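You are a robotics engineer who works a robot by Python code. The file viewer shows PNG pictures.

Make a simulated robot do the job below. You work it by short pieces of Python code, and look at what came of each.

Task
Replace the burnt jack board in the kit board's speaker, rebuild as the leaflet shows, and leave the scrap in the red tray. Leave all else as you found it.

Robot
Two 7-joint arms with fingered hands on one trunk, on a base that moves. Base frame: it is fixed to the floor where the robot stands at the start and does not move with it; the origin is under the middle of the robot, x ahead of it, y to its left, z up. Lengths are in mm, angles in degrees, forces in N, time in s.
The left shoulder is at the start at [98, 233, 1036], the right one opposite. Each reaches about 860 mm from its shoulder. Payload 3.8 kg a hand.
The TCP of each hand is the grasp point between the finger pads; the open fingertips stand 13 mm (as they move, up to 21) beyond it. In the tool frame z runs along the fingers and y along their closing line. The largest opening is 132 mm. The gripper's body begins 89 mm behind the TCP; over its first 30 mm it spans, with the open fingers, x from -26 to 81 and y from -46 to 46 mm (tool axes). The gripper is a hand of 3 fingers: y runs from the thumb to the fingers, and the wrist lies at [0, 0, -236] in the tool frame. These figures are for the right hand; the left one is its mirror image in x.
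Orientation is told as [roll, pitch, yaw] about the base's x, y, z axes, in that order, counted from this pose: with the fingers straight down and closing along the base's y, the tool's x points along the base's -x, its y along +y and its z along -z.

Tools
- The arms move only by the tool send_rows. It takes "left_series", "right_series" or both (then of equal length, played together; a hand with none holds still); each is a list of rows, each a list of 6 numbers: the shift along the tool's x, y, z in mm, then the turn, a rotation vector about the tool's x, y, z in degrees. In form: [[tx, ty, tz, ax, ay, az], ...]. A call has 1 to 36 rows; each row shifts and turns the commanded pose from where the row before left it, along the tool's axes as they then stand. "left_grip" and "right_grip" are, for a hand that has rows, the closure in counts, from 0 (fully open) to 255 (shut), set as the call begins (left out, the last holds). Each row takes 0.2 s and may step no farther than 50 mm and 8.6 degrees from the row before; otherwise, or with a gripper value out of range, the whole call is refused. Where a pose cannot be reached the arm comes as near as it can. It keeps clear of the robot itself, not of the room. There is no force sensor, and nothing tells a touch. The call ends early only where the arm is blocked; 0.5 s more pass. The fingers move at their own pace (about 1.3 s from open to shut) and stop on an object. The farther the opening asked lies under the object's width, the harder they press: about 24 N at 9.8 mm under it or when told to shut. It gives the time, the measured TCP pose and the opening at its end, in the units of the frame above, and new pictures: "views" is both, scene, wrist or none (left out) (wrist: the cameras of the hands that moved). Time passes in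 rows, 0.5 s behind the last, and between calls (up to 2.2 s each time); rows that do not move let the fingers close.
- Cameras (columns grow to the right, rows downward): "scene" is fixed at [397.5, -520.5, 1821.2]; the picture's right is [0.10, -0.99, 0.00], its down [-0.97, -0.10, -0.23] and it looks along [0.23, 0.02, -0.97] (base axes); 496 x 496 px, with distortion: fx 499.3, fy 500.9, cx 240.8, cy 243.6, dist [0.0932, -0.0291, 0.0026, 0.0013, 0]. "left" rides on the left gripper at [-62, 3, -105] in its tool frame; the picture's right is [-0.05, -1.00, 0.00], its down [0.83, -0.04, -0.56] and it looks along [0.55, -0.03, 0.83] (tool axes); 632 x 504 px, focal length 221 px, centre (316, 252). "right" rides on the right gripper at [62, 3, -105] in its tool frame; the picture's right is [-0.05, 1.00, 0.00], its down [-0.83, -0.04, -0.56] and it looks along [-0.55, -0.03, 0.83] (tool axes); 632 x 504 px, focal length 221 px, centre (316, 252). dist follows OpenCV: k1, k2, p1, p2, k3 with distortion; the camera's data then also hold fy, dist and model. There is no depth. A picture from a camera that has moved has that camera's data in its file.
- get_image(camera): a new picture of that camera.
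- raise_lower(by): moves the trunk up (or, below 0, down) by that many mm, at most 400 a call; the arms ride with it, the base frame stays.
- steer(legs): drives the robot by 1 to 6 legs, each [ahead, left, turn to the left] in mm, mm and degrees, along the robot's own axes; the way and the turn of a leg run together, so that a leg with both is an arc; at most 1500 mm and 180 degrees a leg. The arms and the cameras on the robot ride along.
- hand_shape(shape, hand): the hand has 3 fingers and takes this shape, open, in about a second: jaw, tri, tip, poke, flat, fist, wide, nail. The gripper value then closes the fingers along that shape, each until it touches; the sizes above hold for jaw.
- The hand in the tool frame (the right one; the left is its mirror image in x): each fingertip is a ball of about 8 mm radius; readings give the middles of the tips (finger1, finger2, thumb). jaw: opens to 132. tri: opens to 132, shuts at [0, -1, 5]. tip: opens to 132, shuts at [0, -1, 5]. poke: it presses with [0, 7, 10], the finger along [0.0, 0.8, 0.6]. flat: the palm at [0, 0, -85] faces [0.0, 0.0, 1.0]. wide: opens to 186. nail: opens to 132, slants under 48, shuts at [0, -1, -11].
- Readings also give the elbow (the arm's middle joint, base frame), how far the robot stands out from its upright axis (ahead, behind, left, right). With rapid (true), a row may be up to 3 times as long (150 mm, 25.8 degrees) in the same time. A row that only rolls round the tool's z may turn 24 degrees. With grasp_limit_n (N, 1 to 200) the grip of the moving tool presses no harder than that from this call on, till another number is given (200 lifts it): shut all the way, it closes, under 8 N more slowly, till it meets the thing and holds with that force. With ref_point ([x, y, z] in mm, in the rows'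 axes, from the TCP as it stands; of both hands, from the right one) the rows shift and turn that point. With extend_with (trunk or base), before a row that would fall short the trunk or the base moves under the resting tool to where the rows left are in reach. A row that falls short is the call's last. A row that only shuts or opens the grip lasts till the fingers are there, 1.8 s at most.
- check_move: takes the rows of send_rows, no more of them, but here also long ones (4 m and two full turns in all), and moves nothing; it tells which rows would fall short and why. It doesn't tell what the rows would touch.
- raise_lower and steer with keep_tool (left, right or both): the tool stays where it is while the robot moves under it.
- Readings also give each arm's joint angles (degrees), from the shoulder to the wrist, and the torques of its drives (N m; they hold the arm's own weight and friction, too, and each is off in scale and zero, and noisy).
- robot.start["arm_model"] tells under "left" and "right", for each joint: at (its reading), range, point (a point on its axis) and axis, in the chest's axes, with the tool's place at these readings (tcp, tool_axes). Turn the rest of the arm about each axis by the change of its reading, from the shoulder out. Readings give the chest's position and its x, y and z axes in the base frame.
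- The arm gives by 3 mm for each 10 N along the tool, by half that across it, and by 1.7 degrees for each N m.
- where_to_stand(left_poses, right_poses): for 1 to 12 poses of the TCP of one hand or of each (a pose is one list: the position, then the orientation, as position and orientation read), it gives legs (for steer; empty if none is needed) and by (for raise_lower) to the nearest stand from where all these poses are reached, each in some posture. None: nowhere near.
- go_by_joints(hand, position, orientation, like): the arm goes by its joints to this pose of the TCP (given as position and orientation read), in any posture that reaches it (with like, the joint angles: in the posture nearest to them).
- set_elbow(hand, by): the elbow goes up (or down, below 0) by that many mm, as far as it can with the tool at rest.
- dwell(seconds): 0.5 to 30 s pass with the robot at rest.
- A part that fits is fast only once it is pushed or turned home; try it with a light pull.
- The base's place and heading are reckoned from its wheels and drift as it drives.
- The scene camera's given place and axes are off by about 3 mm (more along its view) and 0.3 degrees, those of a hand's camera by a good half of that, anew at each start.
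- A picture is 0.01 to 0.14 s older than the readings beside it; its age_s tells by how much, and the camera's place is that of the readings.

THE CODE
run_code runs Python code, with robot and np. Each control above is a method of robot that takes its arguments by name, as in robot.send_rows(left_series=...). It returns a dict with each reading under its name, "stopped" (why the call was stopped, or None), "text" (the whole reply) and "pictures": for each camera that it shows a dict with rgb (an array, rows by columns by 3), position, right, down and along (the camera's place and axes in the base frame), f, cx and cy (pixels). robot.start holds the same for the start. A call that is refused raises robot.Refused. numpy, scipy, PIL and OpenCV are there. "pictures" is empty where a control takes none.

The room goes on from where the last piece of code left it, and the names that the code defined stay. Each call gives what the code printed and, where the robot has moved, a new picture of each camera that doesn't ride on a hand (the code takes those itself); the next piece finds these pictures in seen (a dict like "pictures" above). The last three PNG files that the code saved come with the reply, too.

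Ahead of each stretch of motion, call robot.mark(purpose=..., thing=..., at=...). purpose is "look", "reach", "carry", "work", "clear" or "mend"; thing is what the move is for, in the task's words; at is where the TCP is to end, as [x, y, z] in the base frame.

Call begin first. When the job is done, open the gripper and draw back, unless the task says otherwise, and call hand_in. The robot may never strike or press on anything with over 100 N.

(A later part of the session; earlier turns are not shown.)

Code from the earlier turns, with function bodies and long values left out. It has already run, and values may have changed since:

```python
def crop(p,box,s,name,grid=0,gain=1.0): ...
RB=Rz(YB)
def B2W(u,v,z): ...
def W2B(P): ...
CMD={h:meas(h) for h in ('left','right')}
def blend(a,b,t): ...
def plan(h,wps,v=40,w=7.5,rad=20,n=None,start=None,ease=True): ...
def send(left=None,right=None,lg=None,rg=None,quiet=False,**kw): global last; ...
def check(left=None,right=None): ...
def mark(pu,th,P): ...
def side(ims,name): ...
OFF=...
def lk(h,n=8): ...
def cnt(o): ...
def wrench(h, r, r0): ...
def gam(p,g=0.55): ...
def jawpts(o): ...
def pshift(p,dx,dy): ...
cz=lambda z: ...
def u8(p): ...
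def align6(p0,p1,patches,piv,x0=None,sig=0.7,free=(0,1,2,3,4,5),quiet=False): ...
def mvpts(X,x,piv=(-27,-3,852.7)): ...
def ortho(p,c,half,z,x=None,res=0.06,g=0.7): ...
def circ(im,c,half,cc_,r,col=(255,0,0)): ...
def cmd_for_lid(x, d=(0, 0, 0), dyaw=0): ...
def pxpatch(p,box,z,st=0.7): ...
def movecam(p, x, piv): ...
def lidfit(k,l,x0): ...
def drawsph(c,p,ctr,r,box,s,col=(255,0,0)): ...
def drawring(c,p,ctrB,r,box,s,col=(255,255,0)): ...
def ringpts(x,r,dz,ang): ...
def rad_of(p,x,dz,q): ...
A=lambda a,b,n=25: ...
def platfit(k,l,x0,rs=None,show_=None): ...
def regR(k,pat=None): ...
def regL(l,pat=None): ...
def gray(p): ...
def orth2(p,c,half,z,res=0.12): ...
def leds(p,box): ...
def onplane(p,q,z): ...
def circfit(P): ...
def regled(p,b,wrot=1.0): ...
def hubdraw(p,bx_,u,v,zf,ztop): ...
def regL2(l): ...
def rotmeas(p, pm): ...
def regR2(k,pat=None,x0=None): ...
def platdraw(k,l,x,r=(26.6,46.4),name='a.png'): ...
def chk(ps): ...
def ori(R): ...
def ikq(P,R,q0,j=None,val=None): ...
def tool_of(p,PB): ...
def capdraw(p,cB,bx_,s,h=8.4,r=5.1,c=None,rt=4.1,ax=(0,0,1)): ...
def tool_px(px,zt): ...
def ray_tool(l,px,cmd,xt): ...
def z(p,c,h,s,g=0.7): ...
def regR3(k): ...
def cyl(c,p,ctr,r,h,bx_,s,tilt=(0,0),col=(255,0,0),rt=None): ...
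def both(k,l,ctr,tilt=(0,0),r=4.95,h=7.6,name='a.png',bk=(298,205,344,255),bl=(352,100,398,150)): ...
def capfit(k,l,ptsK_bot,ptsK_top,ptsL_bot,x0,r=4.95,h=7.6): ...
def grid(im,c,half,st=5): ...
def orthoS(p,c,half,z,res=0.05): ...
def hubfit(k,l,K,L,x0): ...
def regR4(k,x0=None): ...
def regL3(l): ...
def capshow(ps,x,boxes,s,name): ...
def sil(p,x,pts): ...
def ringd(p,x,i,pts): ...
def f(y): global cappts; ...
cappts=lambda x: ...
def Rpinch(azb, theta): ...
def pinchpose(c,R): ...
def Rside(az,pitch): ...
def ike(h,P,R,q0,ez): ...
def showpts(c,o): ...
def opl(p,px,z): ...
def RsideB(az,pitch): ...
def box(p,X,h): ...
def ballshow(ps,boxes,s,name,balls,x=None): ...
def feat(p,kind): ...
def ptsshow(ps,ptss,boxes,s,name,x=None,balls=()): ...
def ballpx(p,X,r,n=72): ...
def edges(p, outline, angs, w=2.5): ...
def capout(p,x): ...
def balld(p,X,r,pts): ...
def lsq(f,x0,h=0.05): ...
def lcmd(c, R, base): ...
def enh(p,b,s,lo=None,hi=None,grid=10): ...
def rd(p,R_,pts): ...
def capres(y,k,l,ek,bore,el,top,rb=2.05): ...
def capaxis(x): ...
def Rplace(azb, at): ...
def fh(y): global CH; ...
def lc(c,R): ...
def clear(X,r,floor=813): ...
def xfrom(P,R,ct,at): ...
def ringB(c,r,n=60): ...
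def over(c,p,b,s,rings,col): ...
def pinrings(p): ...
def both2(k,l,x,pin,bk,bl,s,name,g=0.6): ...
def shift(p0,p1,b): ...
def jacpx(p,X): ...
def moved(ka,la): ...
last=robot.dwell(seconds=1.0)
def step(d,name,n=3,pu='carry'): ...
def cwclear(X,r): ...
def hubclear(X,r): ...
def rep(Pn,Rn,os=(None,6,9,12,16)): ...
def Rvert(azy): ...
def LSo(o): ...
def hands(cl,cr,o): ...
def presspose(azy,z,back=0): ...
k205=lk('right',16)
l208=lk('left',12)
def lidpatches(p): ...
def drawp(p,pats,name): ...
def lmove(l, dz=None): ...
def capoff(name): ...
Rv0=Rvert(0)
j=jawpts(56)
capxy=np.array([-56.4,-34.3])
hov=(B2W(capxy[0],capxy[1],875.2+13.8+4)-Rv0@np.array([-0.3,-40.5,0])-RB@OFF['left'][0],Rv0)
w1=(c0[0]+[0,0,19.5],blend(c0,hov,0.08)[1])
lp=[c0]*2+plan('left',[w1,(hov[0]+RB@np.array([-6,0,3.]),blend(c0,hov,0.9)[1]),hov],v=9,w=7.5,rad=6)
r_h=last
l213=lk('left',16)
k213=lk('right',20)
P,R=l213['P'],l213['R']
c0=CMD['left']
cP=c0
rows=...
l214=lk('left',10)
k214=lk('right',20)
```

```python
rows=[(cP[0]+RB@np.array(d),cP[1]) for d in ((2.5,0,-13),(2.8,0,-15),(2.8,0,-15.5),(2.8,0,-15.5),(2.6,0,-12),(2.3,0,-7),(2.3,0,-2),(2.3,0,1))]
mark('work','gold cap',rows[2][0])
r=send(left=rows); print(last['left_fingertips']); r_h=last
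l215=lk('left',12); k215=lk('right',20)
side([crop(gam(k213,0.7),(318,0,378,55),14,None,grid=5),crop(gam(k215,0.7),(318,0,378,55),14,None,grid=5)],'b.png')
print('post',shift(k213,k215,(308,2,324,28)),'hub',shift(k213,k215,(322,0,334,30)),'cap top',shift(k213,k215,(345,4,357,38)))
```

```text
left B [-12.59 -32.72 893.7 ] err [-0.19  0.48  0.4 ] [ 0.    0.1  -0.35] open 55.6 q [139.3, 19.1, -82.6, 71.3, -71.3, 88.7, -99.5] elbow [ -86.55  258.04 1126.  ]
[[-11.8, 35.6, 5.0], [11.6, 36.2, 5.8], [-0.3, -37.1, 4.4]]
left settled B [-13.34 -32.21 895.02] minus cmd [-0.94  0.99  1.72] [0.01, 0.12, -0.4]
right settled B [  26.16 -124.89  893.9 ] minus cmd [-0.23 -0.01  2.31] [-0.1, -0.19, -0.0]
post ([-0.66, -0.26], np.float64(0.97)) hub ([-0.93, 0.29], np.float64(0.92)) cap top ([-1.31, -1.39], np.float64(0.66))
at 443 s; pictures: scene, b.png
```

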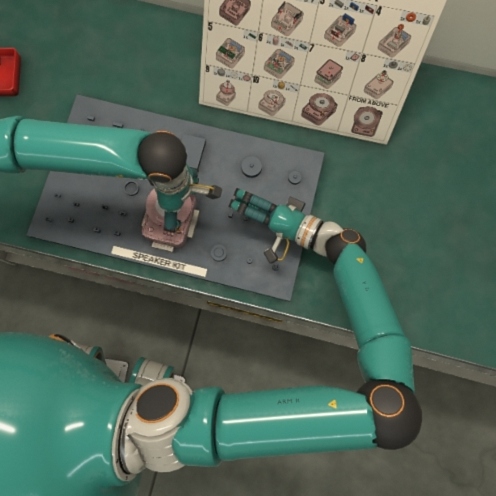

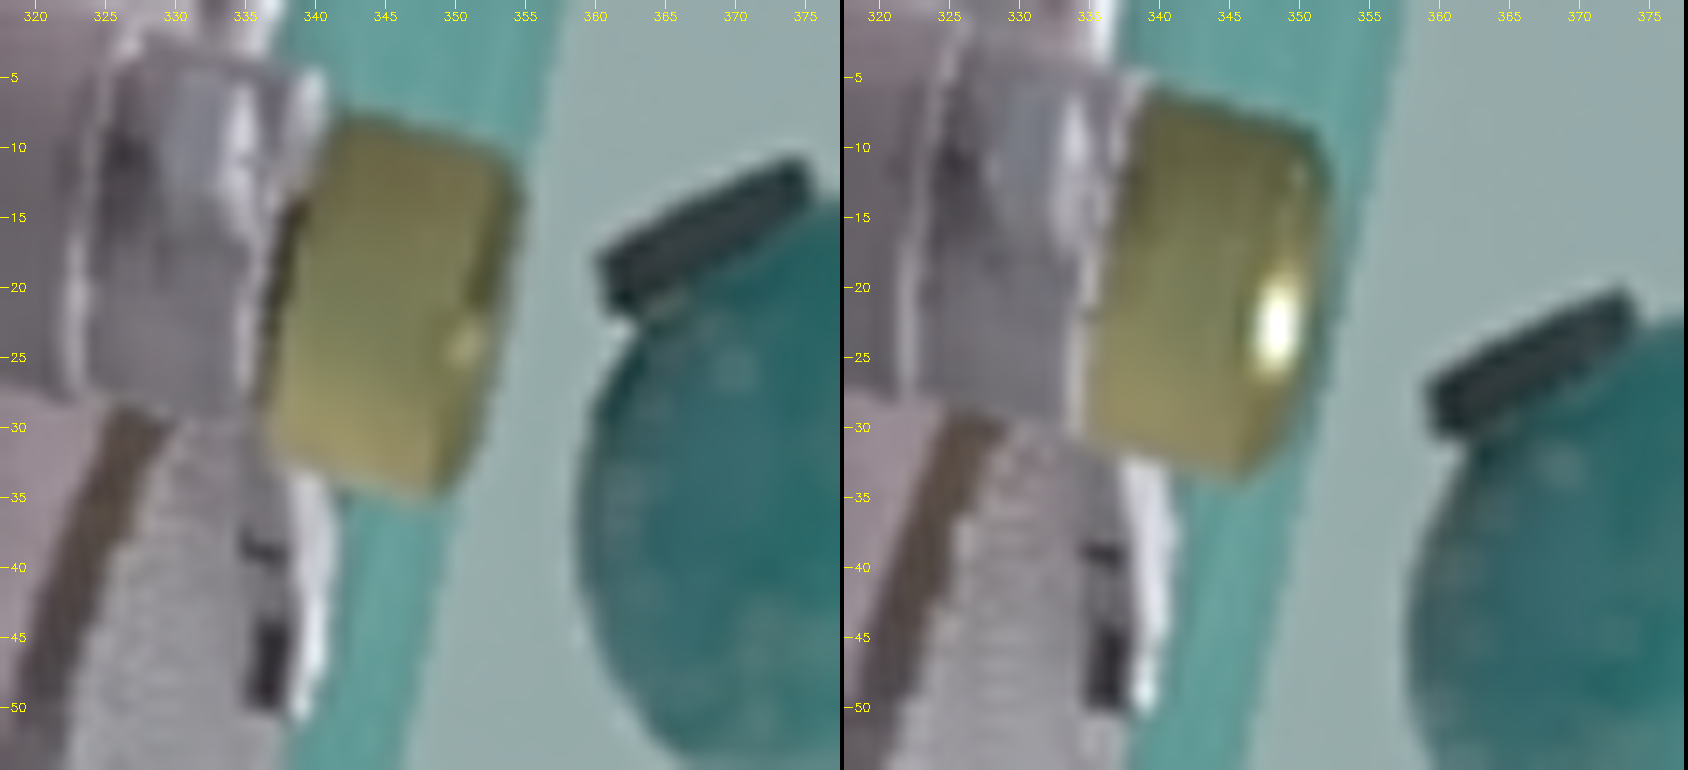

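```python
pin2=(l208['cmd'][0]+np.array([0,0,-2.3]),l208['cmd'][1])
c0=CMD['left']; over_=(np.r_[pin2[0][:2],pin2[0][2]+15.5],blend(c0,pin2,0.93)[1])
lp=plan('left',[over_,pin2],v=8,w=7.5,rad=4)
j=jawpts(16); print([[round(float(np.hypot(*(W2B(P_+R_@j[k])[:2]-capxy))),1) for k in ('T','F1')]+[round(float(W2B(P_+R_@j['Tn'])[2]),1)] for P_,R_ in lp])
mark('reach','gold cap',pin2[0])
r=send(left=lp,lg=cnt(16)); print(last['left_fingertips']); r_h=last
l216=lk('left',12); k216=lk('right',16)
print(lmove(l216))
side([crop(gam(k216,0.6),(300,0,380,80),10,None,grid=5),crop(gam(l216,0.7),(272,205,352,285),10,None,grid=5)],'a.png')
```

```text
[[24.4, 59.2, 878.6], [19.9, 55.0, 878.2], [16.0, 50.6, 877.8], [13.0, 45.9, 877.5], [11.2, 41.1, 877.1], [10.8, 36.1, 876.8], [11.8, 31.0, 876.4], [13.7, 26.0, 876.0], [15.9, 21.2, 875.7], [18.2, 17.3, 874.4], [18.5, 16.7, 867.5], [18.4, 16.8, 862.0], [18.3, 16.9, 859.8]]
left B [-63.05 -34.49 874.8 ] err [-1.79  0.69  0.5 ] [-0.03  0.41 -0.05] open 17.2 q [135.3, 19.4, -77.3, 82.6, -76.4, 89.8, -160.2] elbow [ -80.14  264.71 1107.9 ]
[[-11.9, 15.6, 6.0], [12.2, 16.1, 5.3], [-0.7, -17.1, 4.0]]
left settled B [-63.13 -35.34 873.27] minus cmd [-1.87 -0.16 -1.03] [-0.11, 0.38, -0.18]
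right settled B [  26.16 -124.89  893.66] minus cmd [-0.24 -0.01  2.08] [-0.1, -0.17, -0.0]
pose [0.56, 0.31, 3.68, 0.0, 0.0, 0.0] ncc [0.99, 0.99, 0.85, 0.91, 0.99]
[-0.56 -0.31 -3.68]
at 446 s; pictures: scene, a.png
```

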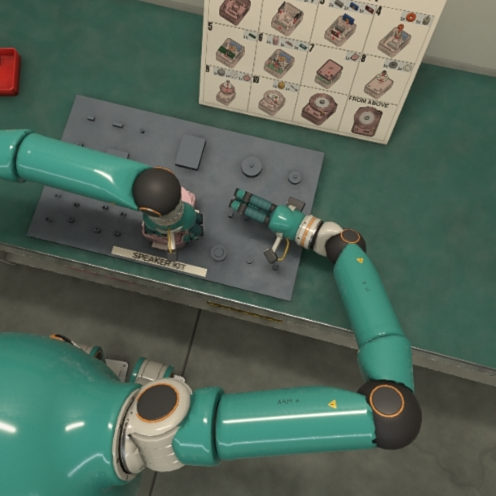

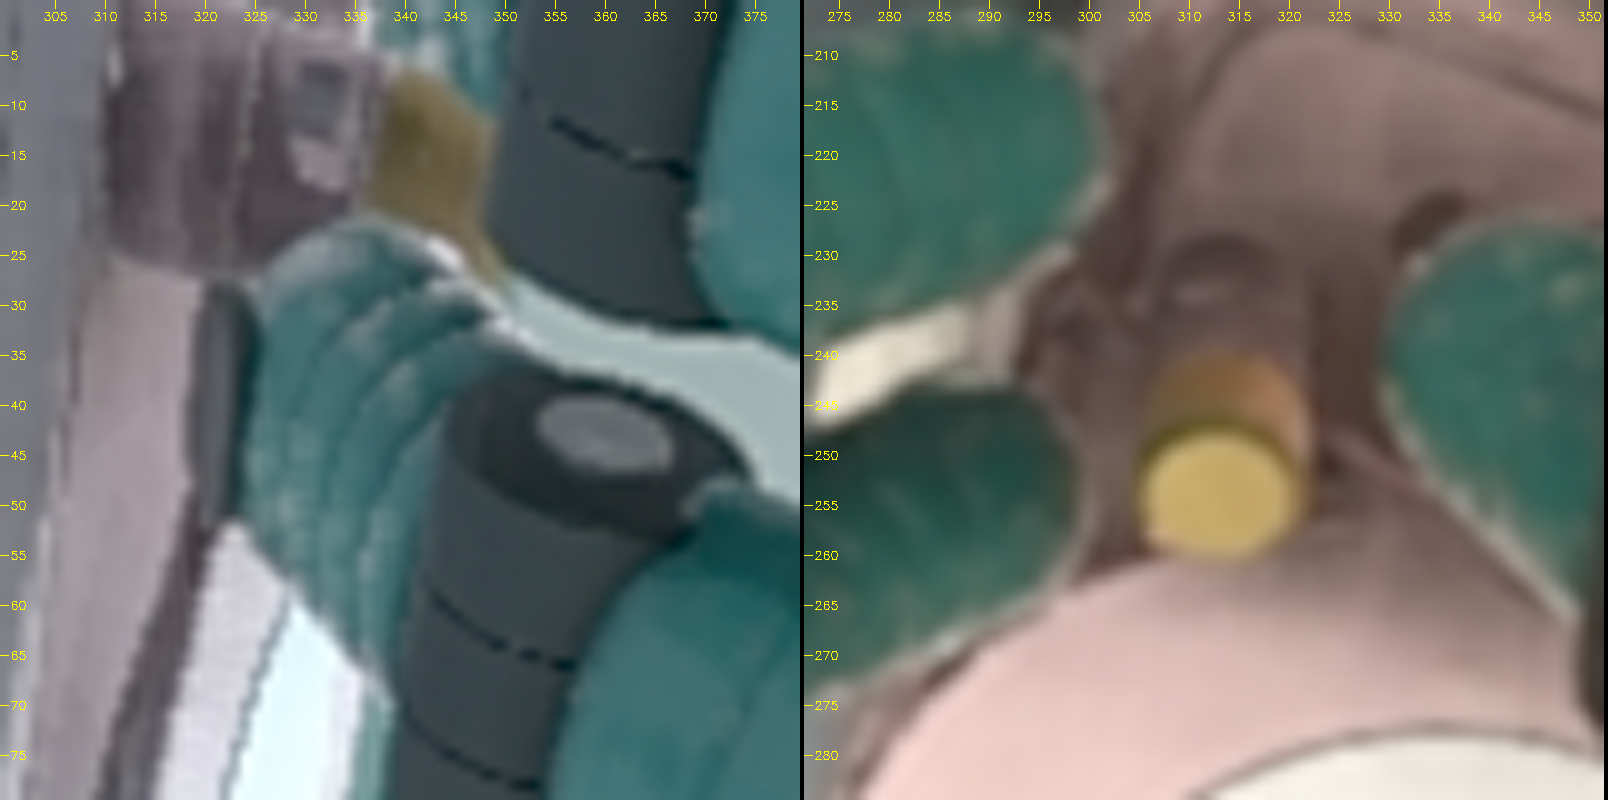

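```python
c0=CMD['left']; tg=(c0[0]+RB@np.array([0.8,0.4,0.6]),c0[1])
mark('work','gold cap',tg[0])
r=send(left=[tg]*5,lg=255,grasp_limit_n=3); print(last['left_fingertips'],wrench('left',last,r_h)); r_g=last
l217=lk('left',12); k217=lk('right',16); d217=lmove(l217); print(d217)
side([crop(gam(k217,0.6),(300,0,380,80),10,None,grid=5),crop(gam(l217,0.7),(272,205,352,285),10,None,grid=5)],'a.png')
print('shell',shift(k216,k217,(280,30,315,70)),'post',shift(k216,k217,(305,2,322,26)))
```

```text
left B [-60.93 -34.49 875.  ] err [-0.47  0.29  0.1 ] [ 0.03  0.22 -0.15] open 2.5 q [135.3, 19.4, -77.3, 82.4, -76.4, 89.9, -160.3] elbow [ -81.23  265.26 1105.6 ]
[[-12.0, 5.5, 4.0], [11.8, 11.5, 6.3], [-0.3, -9.6, 3.3]] [   0.2    0.8    0.6 -105.9  112.7  -40.5]
left settled B [-62.01 -35.58 876.16] minus cmd [-1.54 -0.8   1.26] [-0.01, 0.34, -0.07]
right settled B [  26.16 -124.89  893.67] minus cmd [-0.23 -0.01  2.09] [-0.1, -0.18, -0.0]
pose [0.09, 0.01, 2.18, 0.0, 0.0, 0.0] ncc [0.99, 0.99, 0.69, 0.94, 1.0]
[-0.09 -0.01 -2.18]
shell ([-0.3, 0.22], np.float64(0.94)) post ([-0.51, 0.37], np.float64(0.9))
at 447 s; pictures: scene, a.png
```

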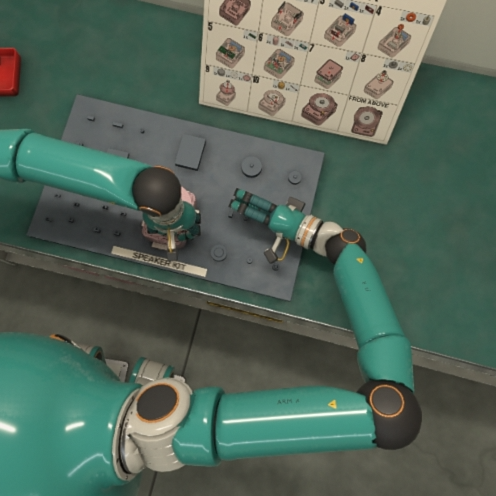

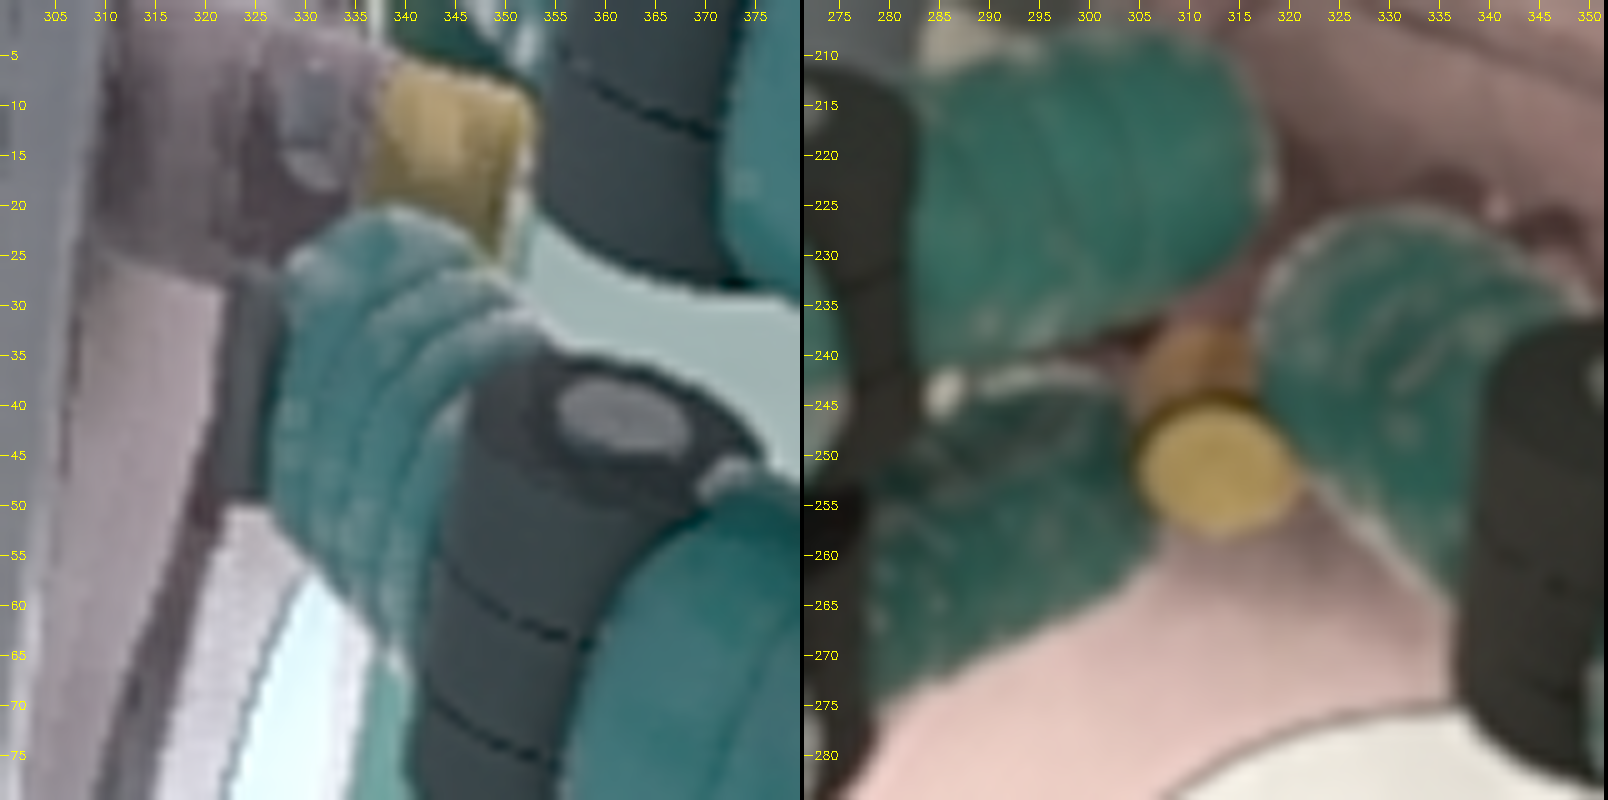

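```python
c0=CMD['left']; tg=(c0[0]+np.array([0,0,2.0]),c0[1]); cG=c0
mark('work','gold cap',tg[0])
r=send(left=plan('left',[tg],n=3)); print(last['left_fingertips'],wrench('left',last,r_g))
l218=lk('left',12); k218=lk('right',16); print(lmove(l218)-d217)
side([crop(gam(k,0.6),(300,0,380,80),10,None,grid=5) for k in (k217,k218)],'a.png')
print('shell',shift(k217,k218,(280,30,315,70)),'post',shift(k217,k218,(305,2,322,26)),'cap',shift(k217,k218,(335,4,351,20)),'finger',shift(k217,k218,(345,35,380,70)))
```

```text
left B [-60.9  -33.98 878.3 ] err [-0.44  0.8   1.4 ] [ 0.03  0.22 -0.15] open 2.2 q [135.5, 19.4, -77.2, 82.3, -76.3, 90.1, -160.3] elbow [ -80.41  264.47 1105.3 ]
[[-12.0, 5.5, 4.0], [11.8, 11.5, 6.3], [-0.3, -9.6, 3.3]] [  0.7  -0.6   1.4 210.2 186.3  31.8]
left settled B [-62.2  -34.97 876.72] minus cmd [-1.74 -0.19 -0.18] [-0.14, 0.22, -0.15]
right settled B [  26.16 -124.89  893.68] minus cmd [-0.24 -0.01  2.09] [-0.09, -0.18, -0.0]
pose [0.23, 0.34, 0.68, 0.0, 0.0, 0.0] ncc [1.0, 0.99, 0.73, 0.93, 1.0]
[-0.14 -0.33  1.49]
shell ([1.59, 0.23], np.float64(0.76)) post ([2.73, 0.41], np.float64(0.98)) cap ([2.8, 0.53], np.float64(0.98)) finger ([3.47, 0.28], np.float64(1.0))
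at 448 s; pictures: scene, a.png
```

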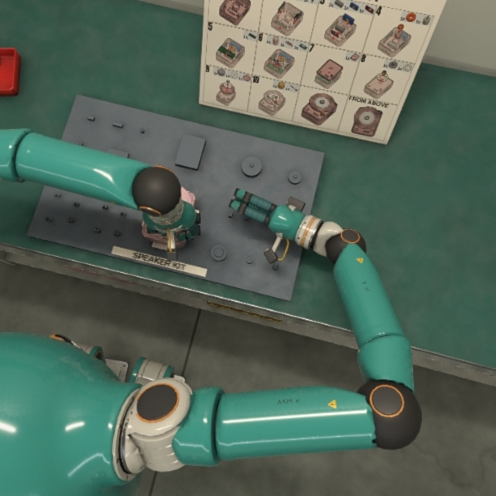

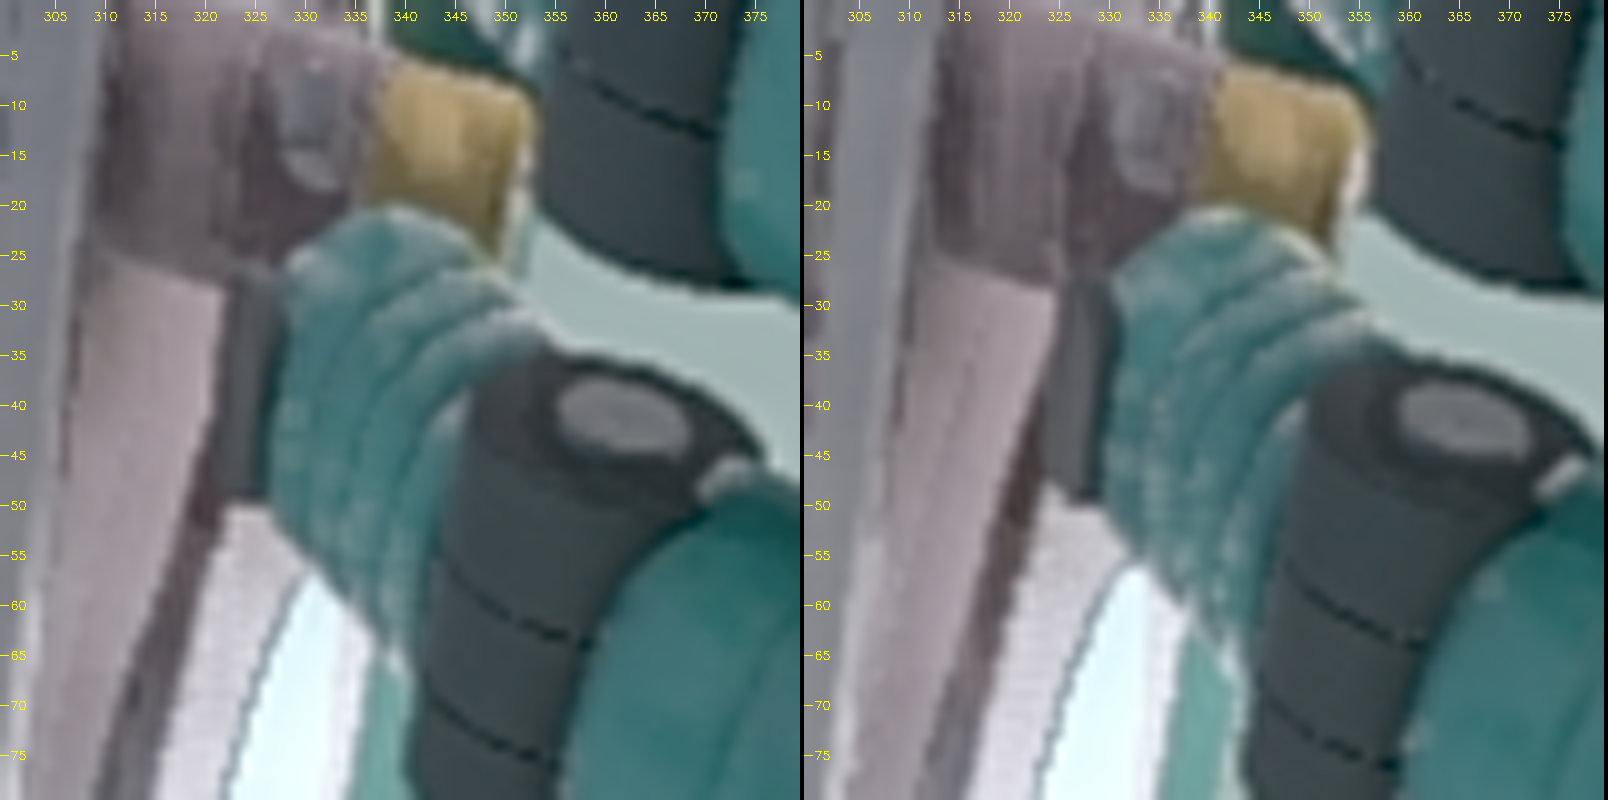

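```python
side([crop(gam(k,0.6),(225,0,345,130),7,None,grid=10) for k in (k217,k218)],'a.png')
for nm,b in (('grille',(258,62,288,112)),('seam',(292,5,304,80)),('nest bar',(215,20,250,120)),('lid',(304,5,322,26)),('platter',(305,70,330,120))): print(nm,shift(k217,k218,b))
```

```text
grille ([0.17, -0.29], np.float64(0.99))
seam ([1.5, 3.91], np.float64(0.75))
nest bar ([-0.03, -0.24], np.float64(1.0))
lid ([2.7, 0.58], np.float64(0.98))
platter ([0.79, -0.22], np.float64(0.98))
at 448 s; pictures: a.png
```

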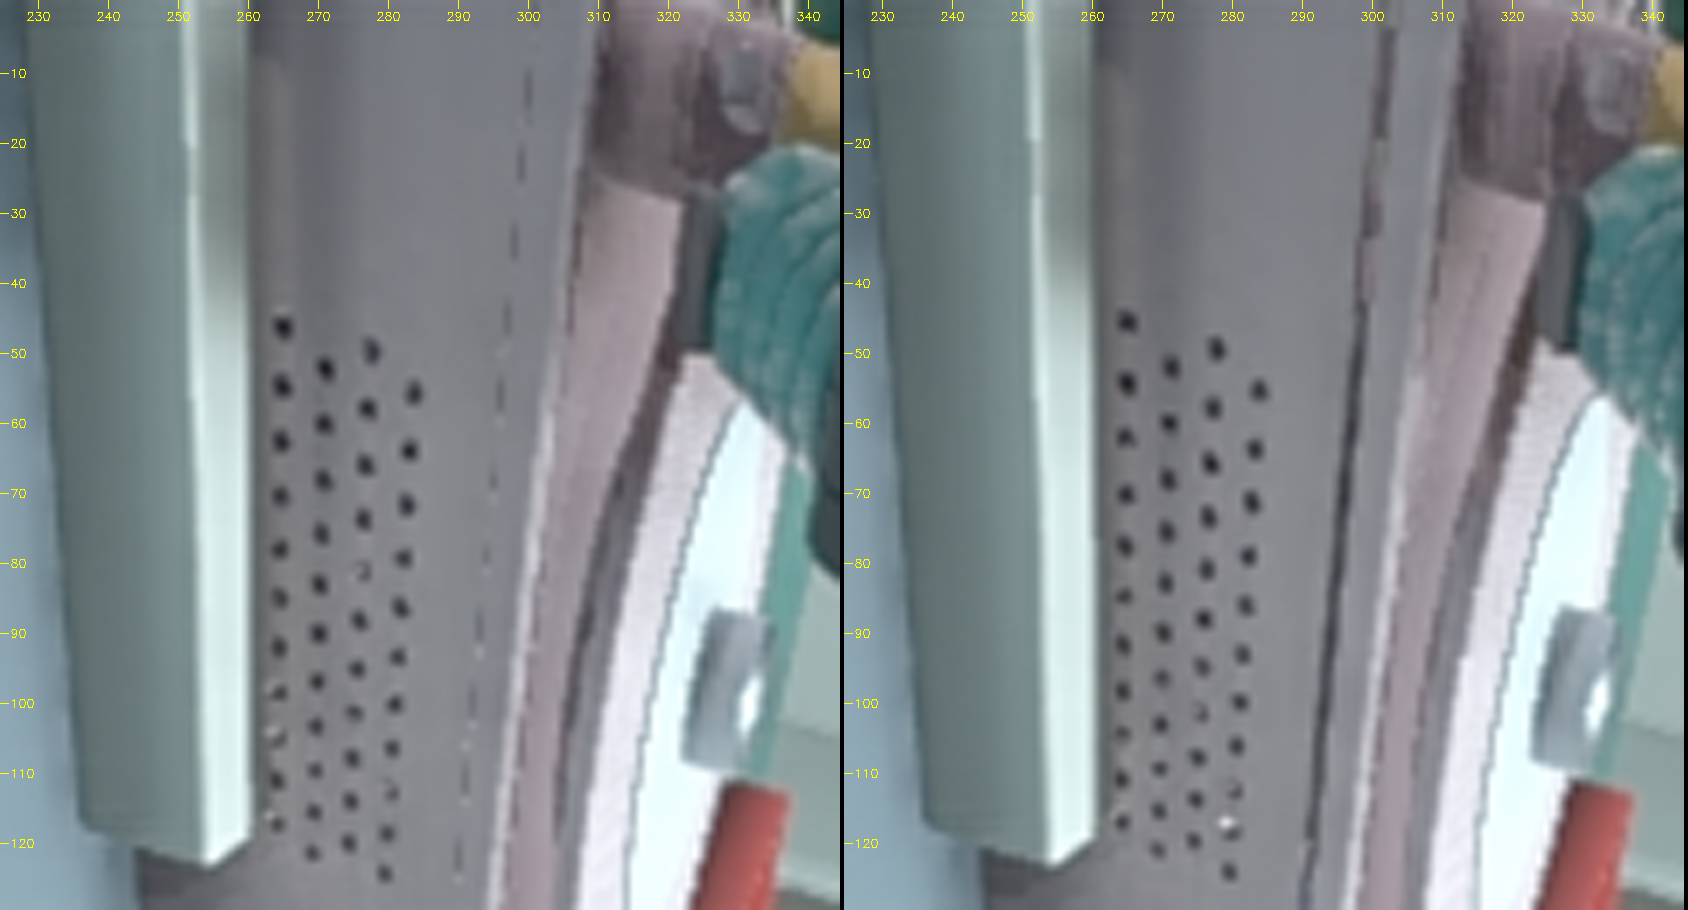

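```python
ims=[]
for k in (k205,k213,k214,k215,k216,k217,k218):
    ims.append(crop(gam(k,0.6),(272,0,322,190),5,None,grid=10))
side(ims,'a.png')
side([crop(gam(k,0.6),(225,0,365,200),5,None,grid=10) for k in (k215,k218)],'b.png')
side([crop(gam(l,0.7),(250,150,440,350),4,None,grid=10) for l in (l217,l218)],'c.png')
```

```text
at 448 s; pictures: a.png, b.png, c.png
```

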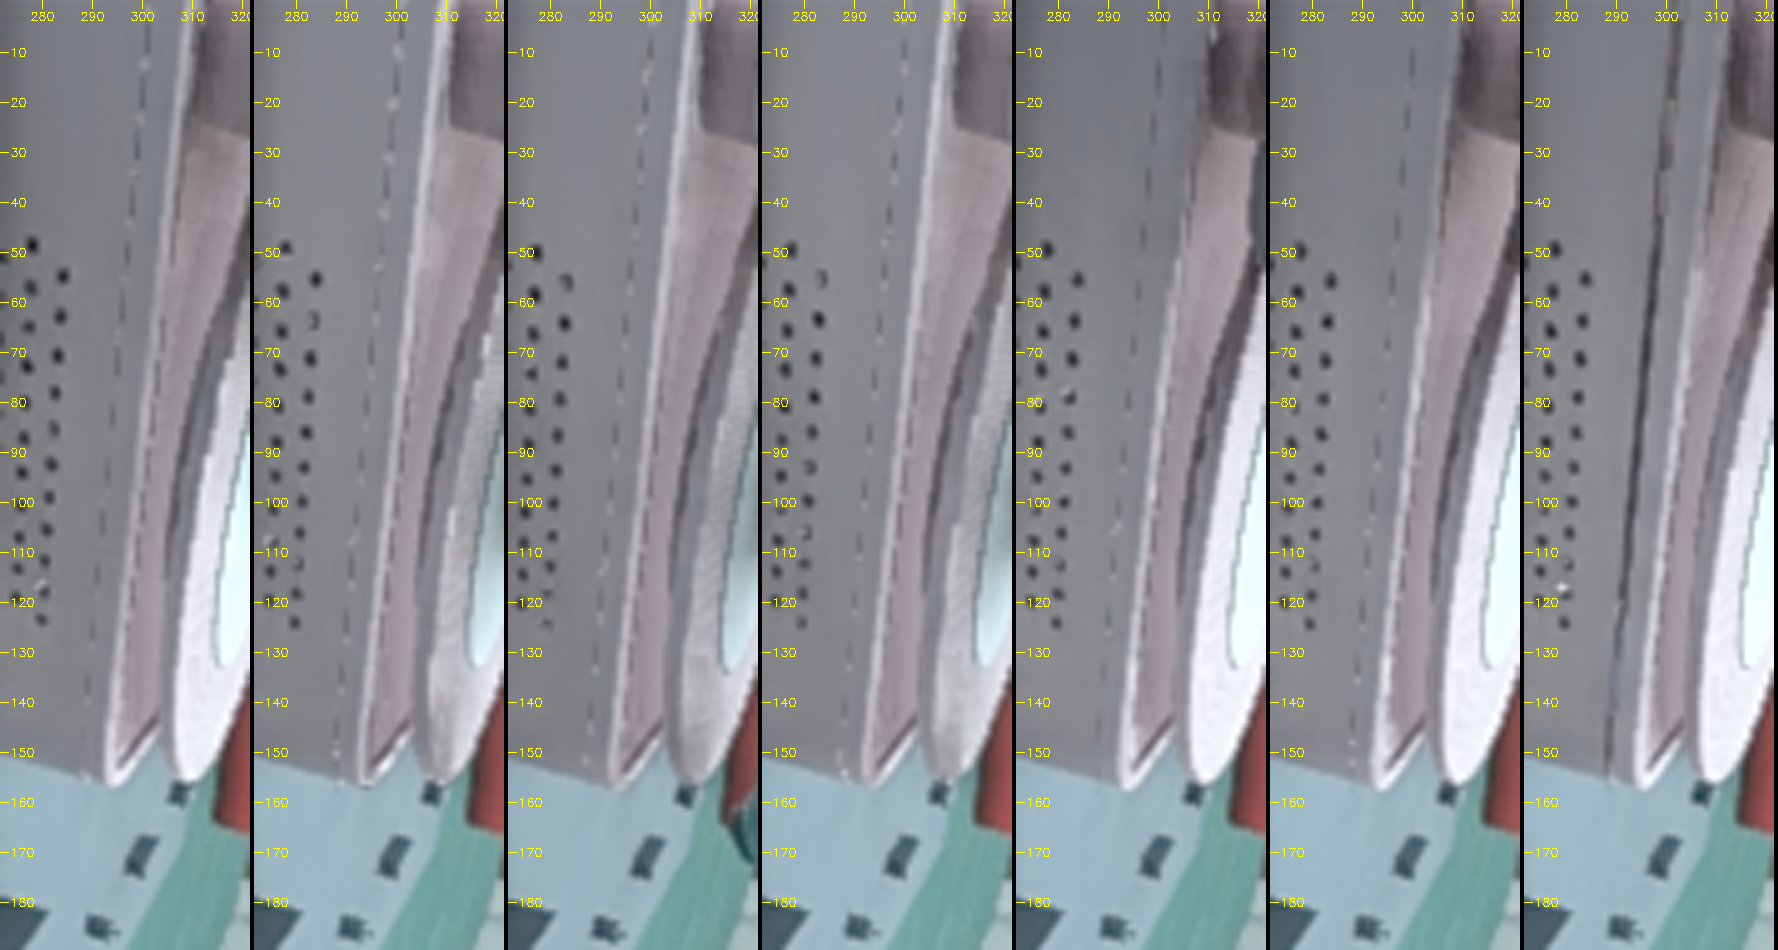

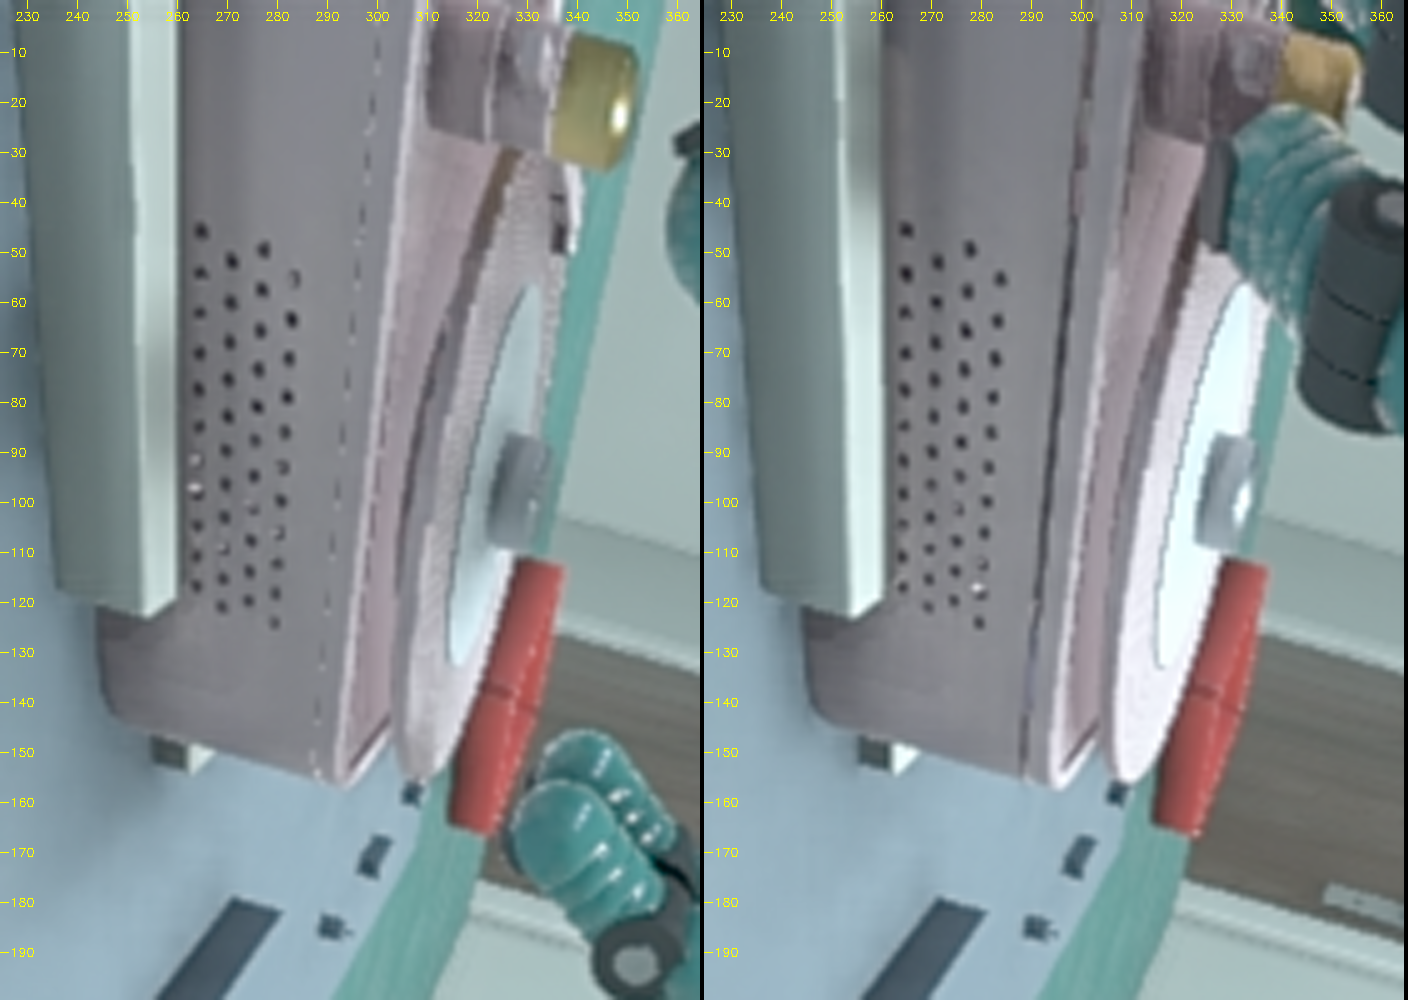

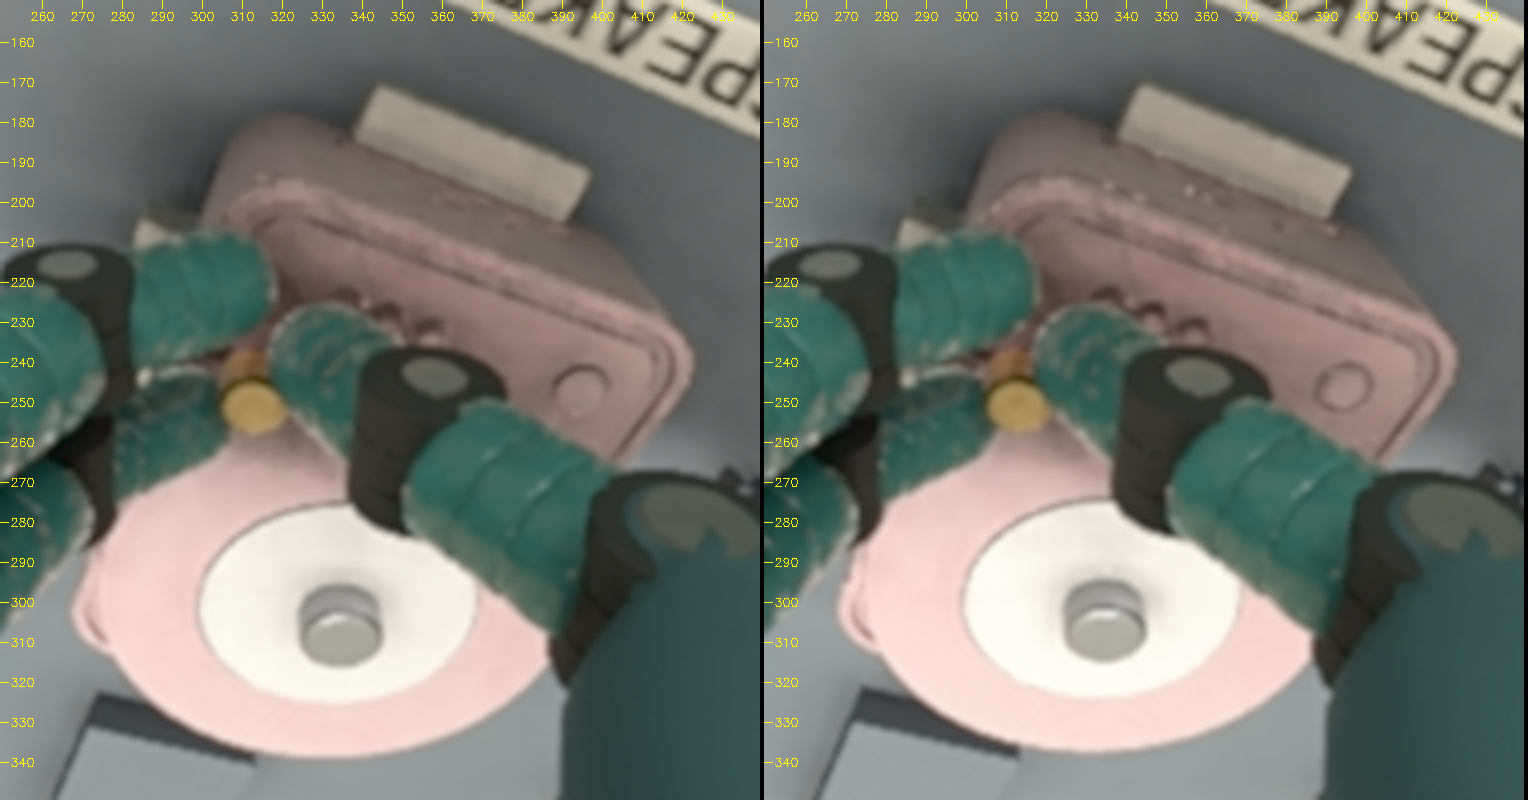

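```python
print('spindle',shift(k217,k218,(320,84,337,112)),'+u corner',shift(k217,k218,(290,135,303,158)),'platter +u rim',shift(k217,k218,(304,135,314,157)))
mark('work','gold cap',cG[0])
r=send(left=plan('left',[(cG[0]+np.array([0,0,-0.3]),cG[1])],n=2),quiet=True)
k219=lk('right',12)
c0=CMD['left']; tg=(c0[0]+np.array([0,0,24.]),c0[1])
mark('clear','gold cap',tg[0])
r=send(left=[c0]*2+plan('left',[tg],n=4),lg=cnt(40),grasp_limit_n=200)
l220=lk('left',12); k220=lk('right',20)
side([crop(gam(k,0.6),(255,0,365,170),5,None,grid=10) for k in (k215,k219,k220)],'b.png')
for nm,b in (('grille',(258,62,288,112)),('post',(304,5,322,26)),('cap',(335,4,354,34)),('spindle',(320,84,337,112)),('+u corner',(290,135,303,158))): print(nm,shift(k215,k220,b))
```

```text
spindle ([0.61, -0.11], np.float64(0.99)) +u corner ([1.45, -0.08], np.float64(0.96)) platter +u rim ([0.43, -0.15], np.float64(1.0))
right settled B [  26.07 -124.91  893.77] minus cmd [-0.33 -0.03  2.19] [-0.1, -0.18, -0.01]
left B [-61.04 -32.99 898.  ] err [-0.58  1.79 -0.6 ] [ 0.03  0.22 -0.15] open 39.0 q [137.5, 19.9, -76.6, 81.1, -74.2, 91.3, -161.2] elbow [ -83.4   264.95 1118.6 ]
left settled B [-61.87 -34.75 898.32] minus cmd [-1.41  0.03 -0.28] [-0.12, 0.33, 0.04]
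right settled B [  26.16 -124.89  893.54] minus cmd [-0.24 -0.01  1.96] [-0.09, -0.15, -0.0]
grille ([1.06, 0.08], np.float64(0.9))
post ([1.82, 0.75], np.float64(0.84))
cap ([3.41, 2.19], np.float64(0.48))
spindle ([1.38, 0.07], np.float64(0.76))
+u corner ([2.15, 0.08], np.float64(0.75))
at 451 s; pictures: scene, b.png
```

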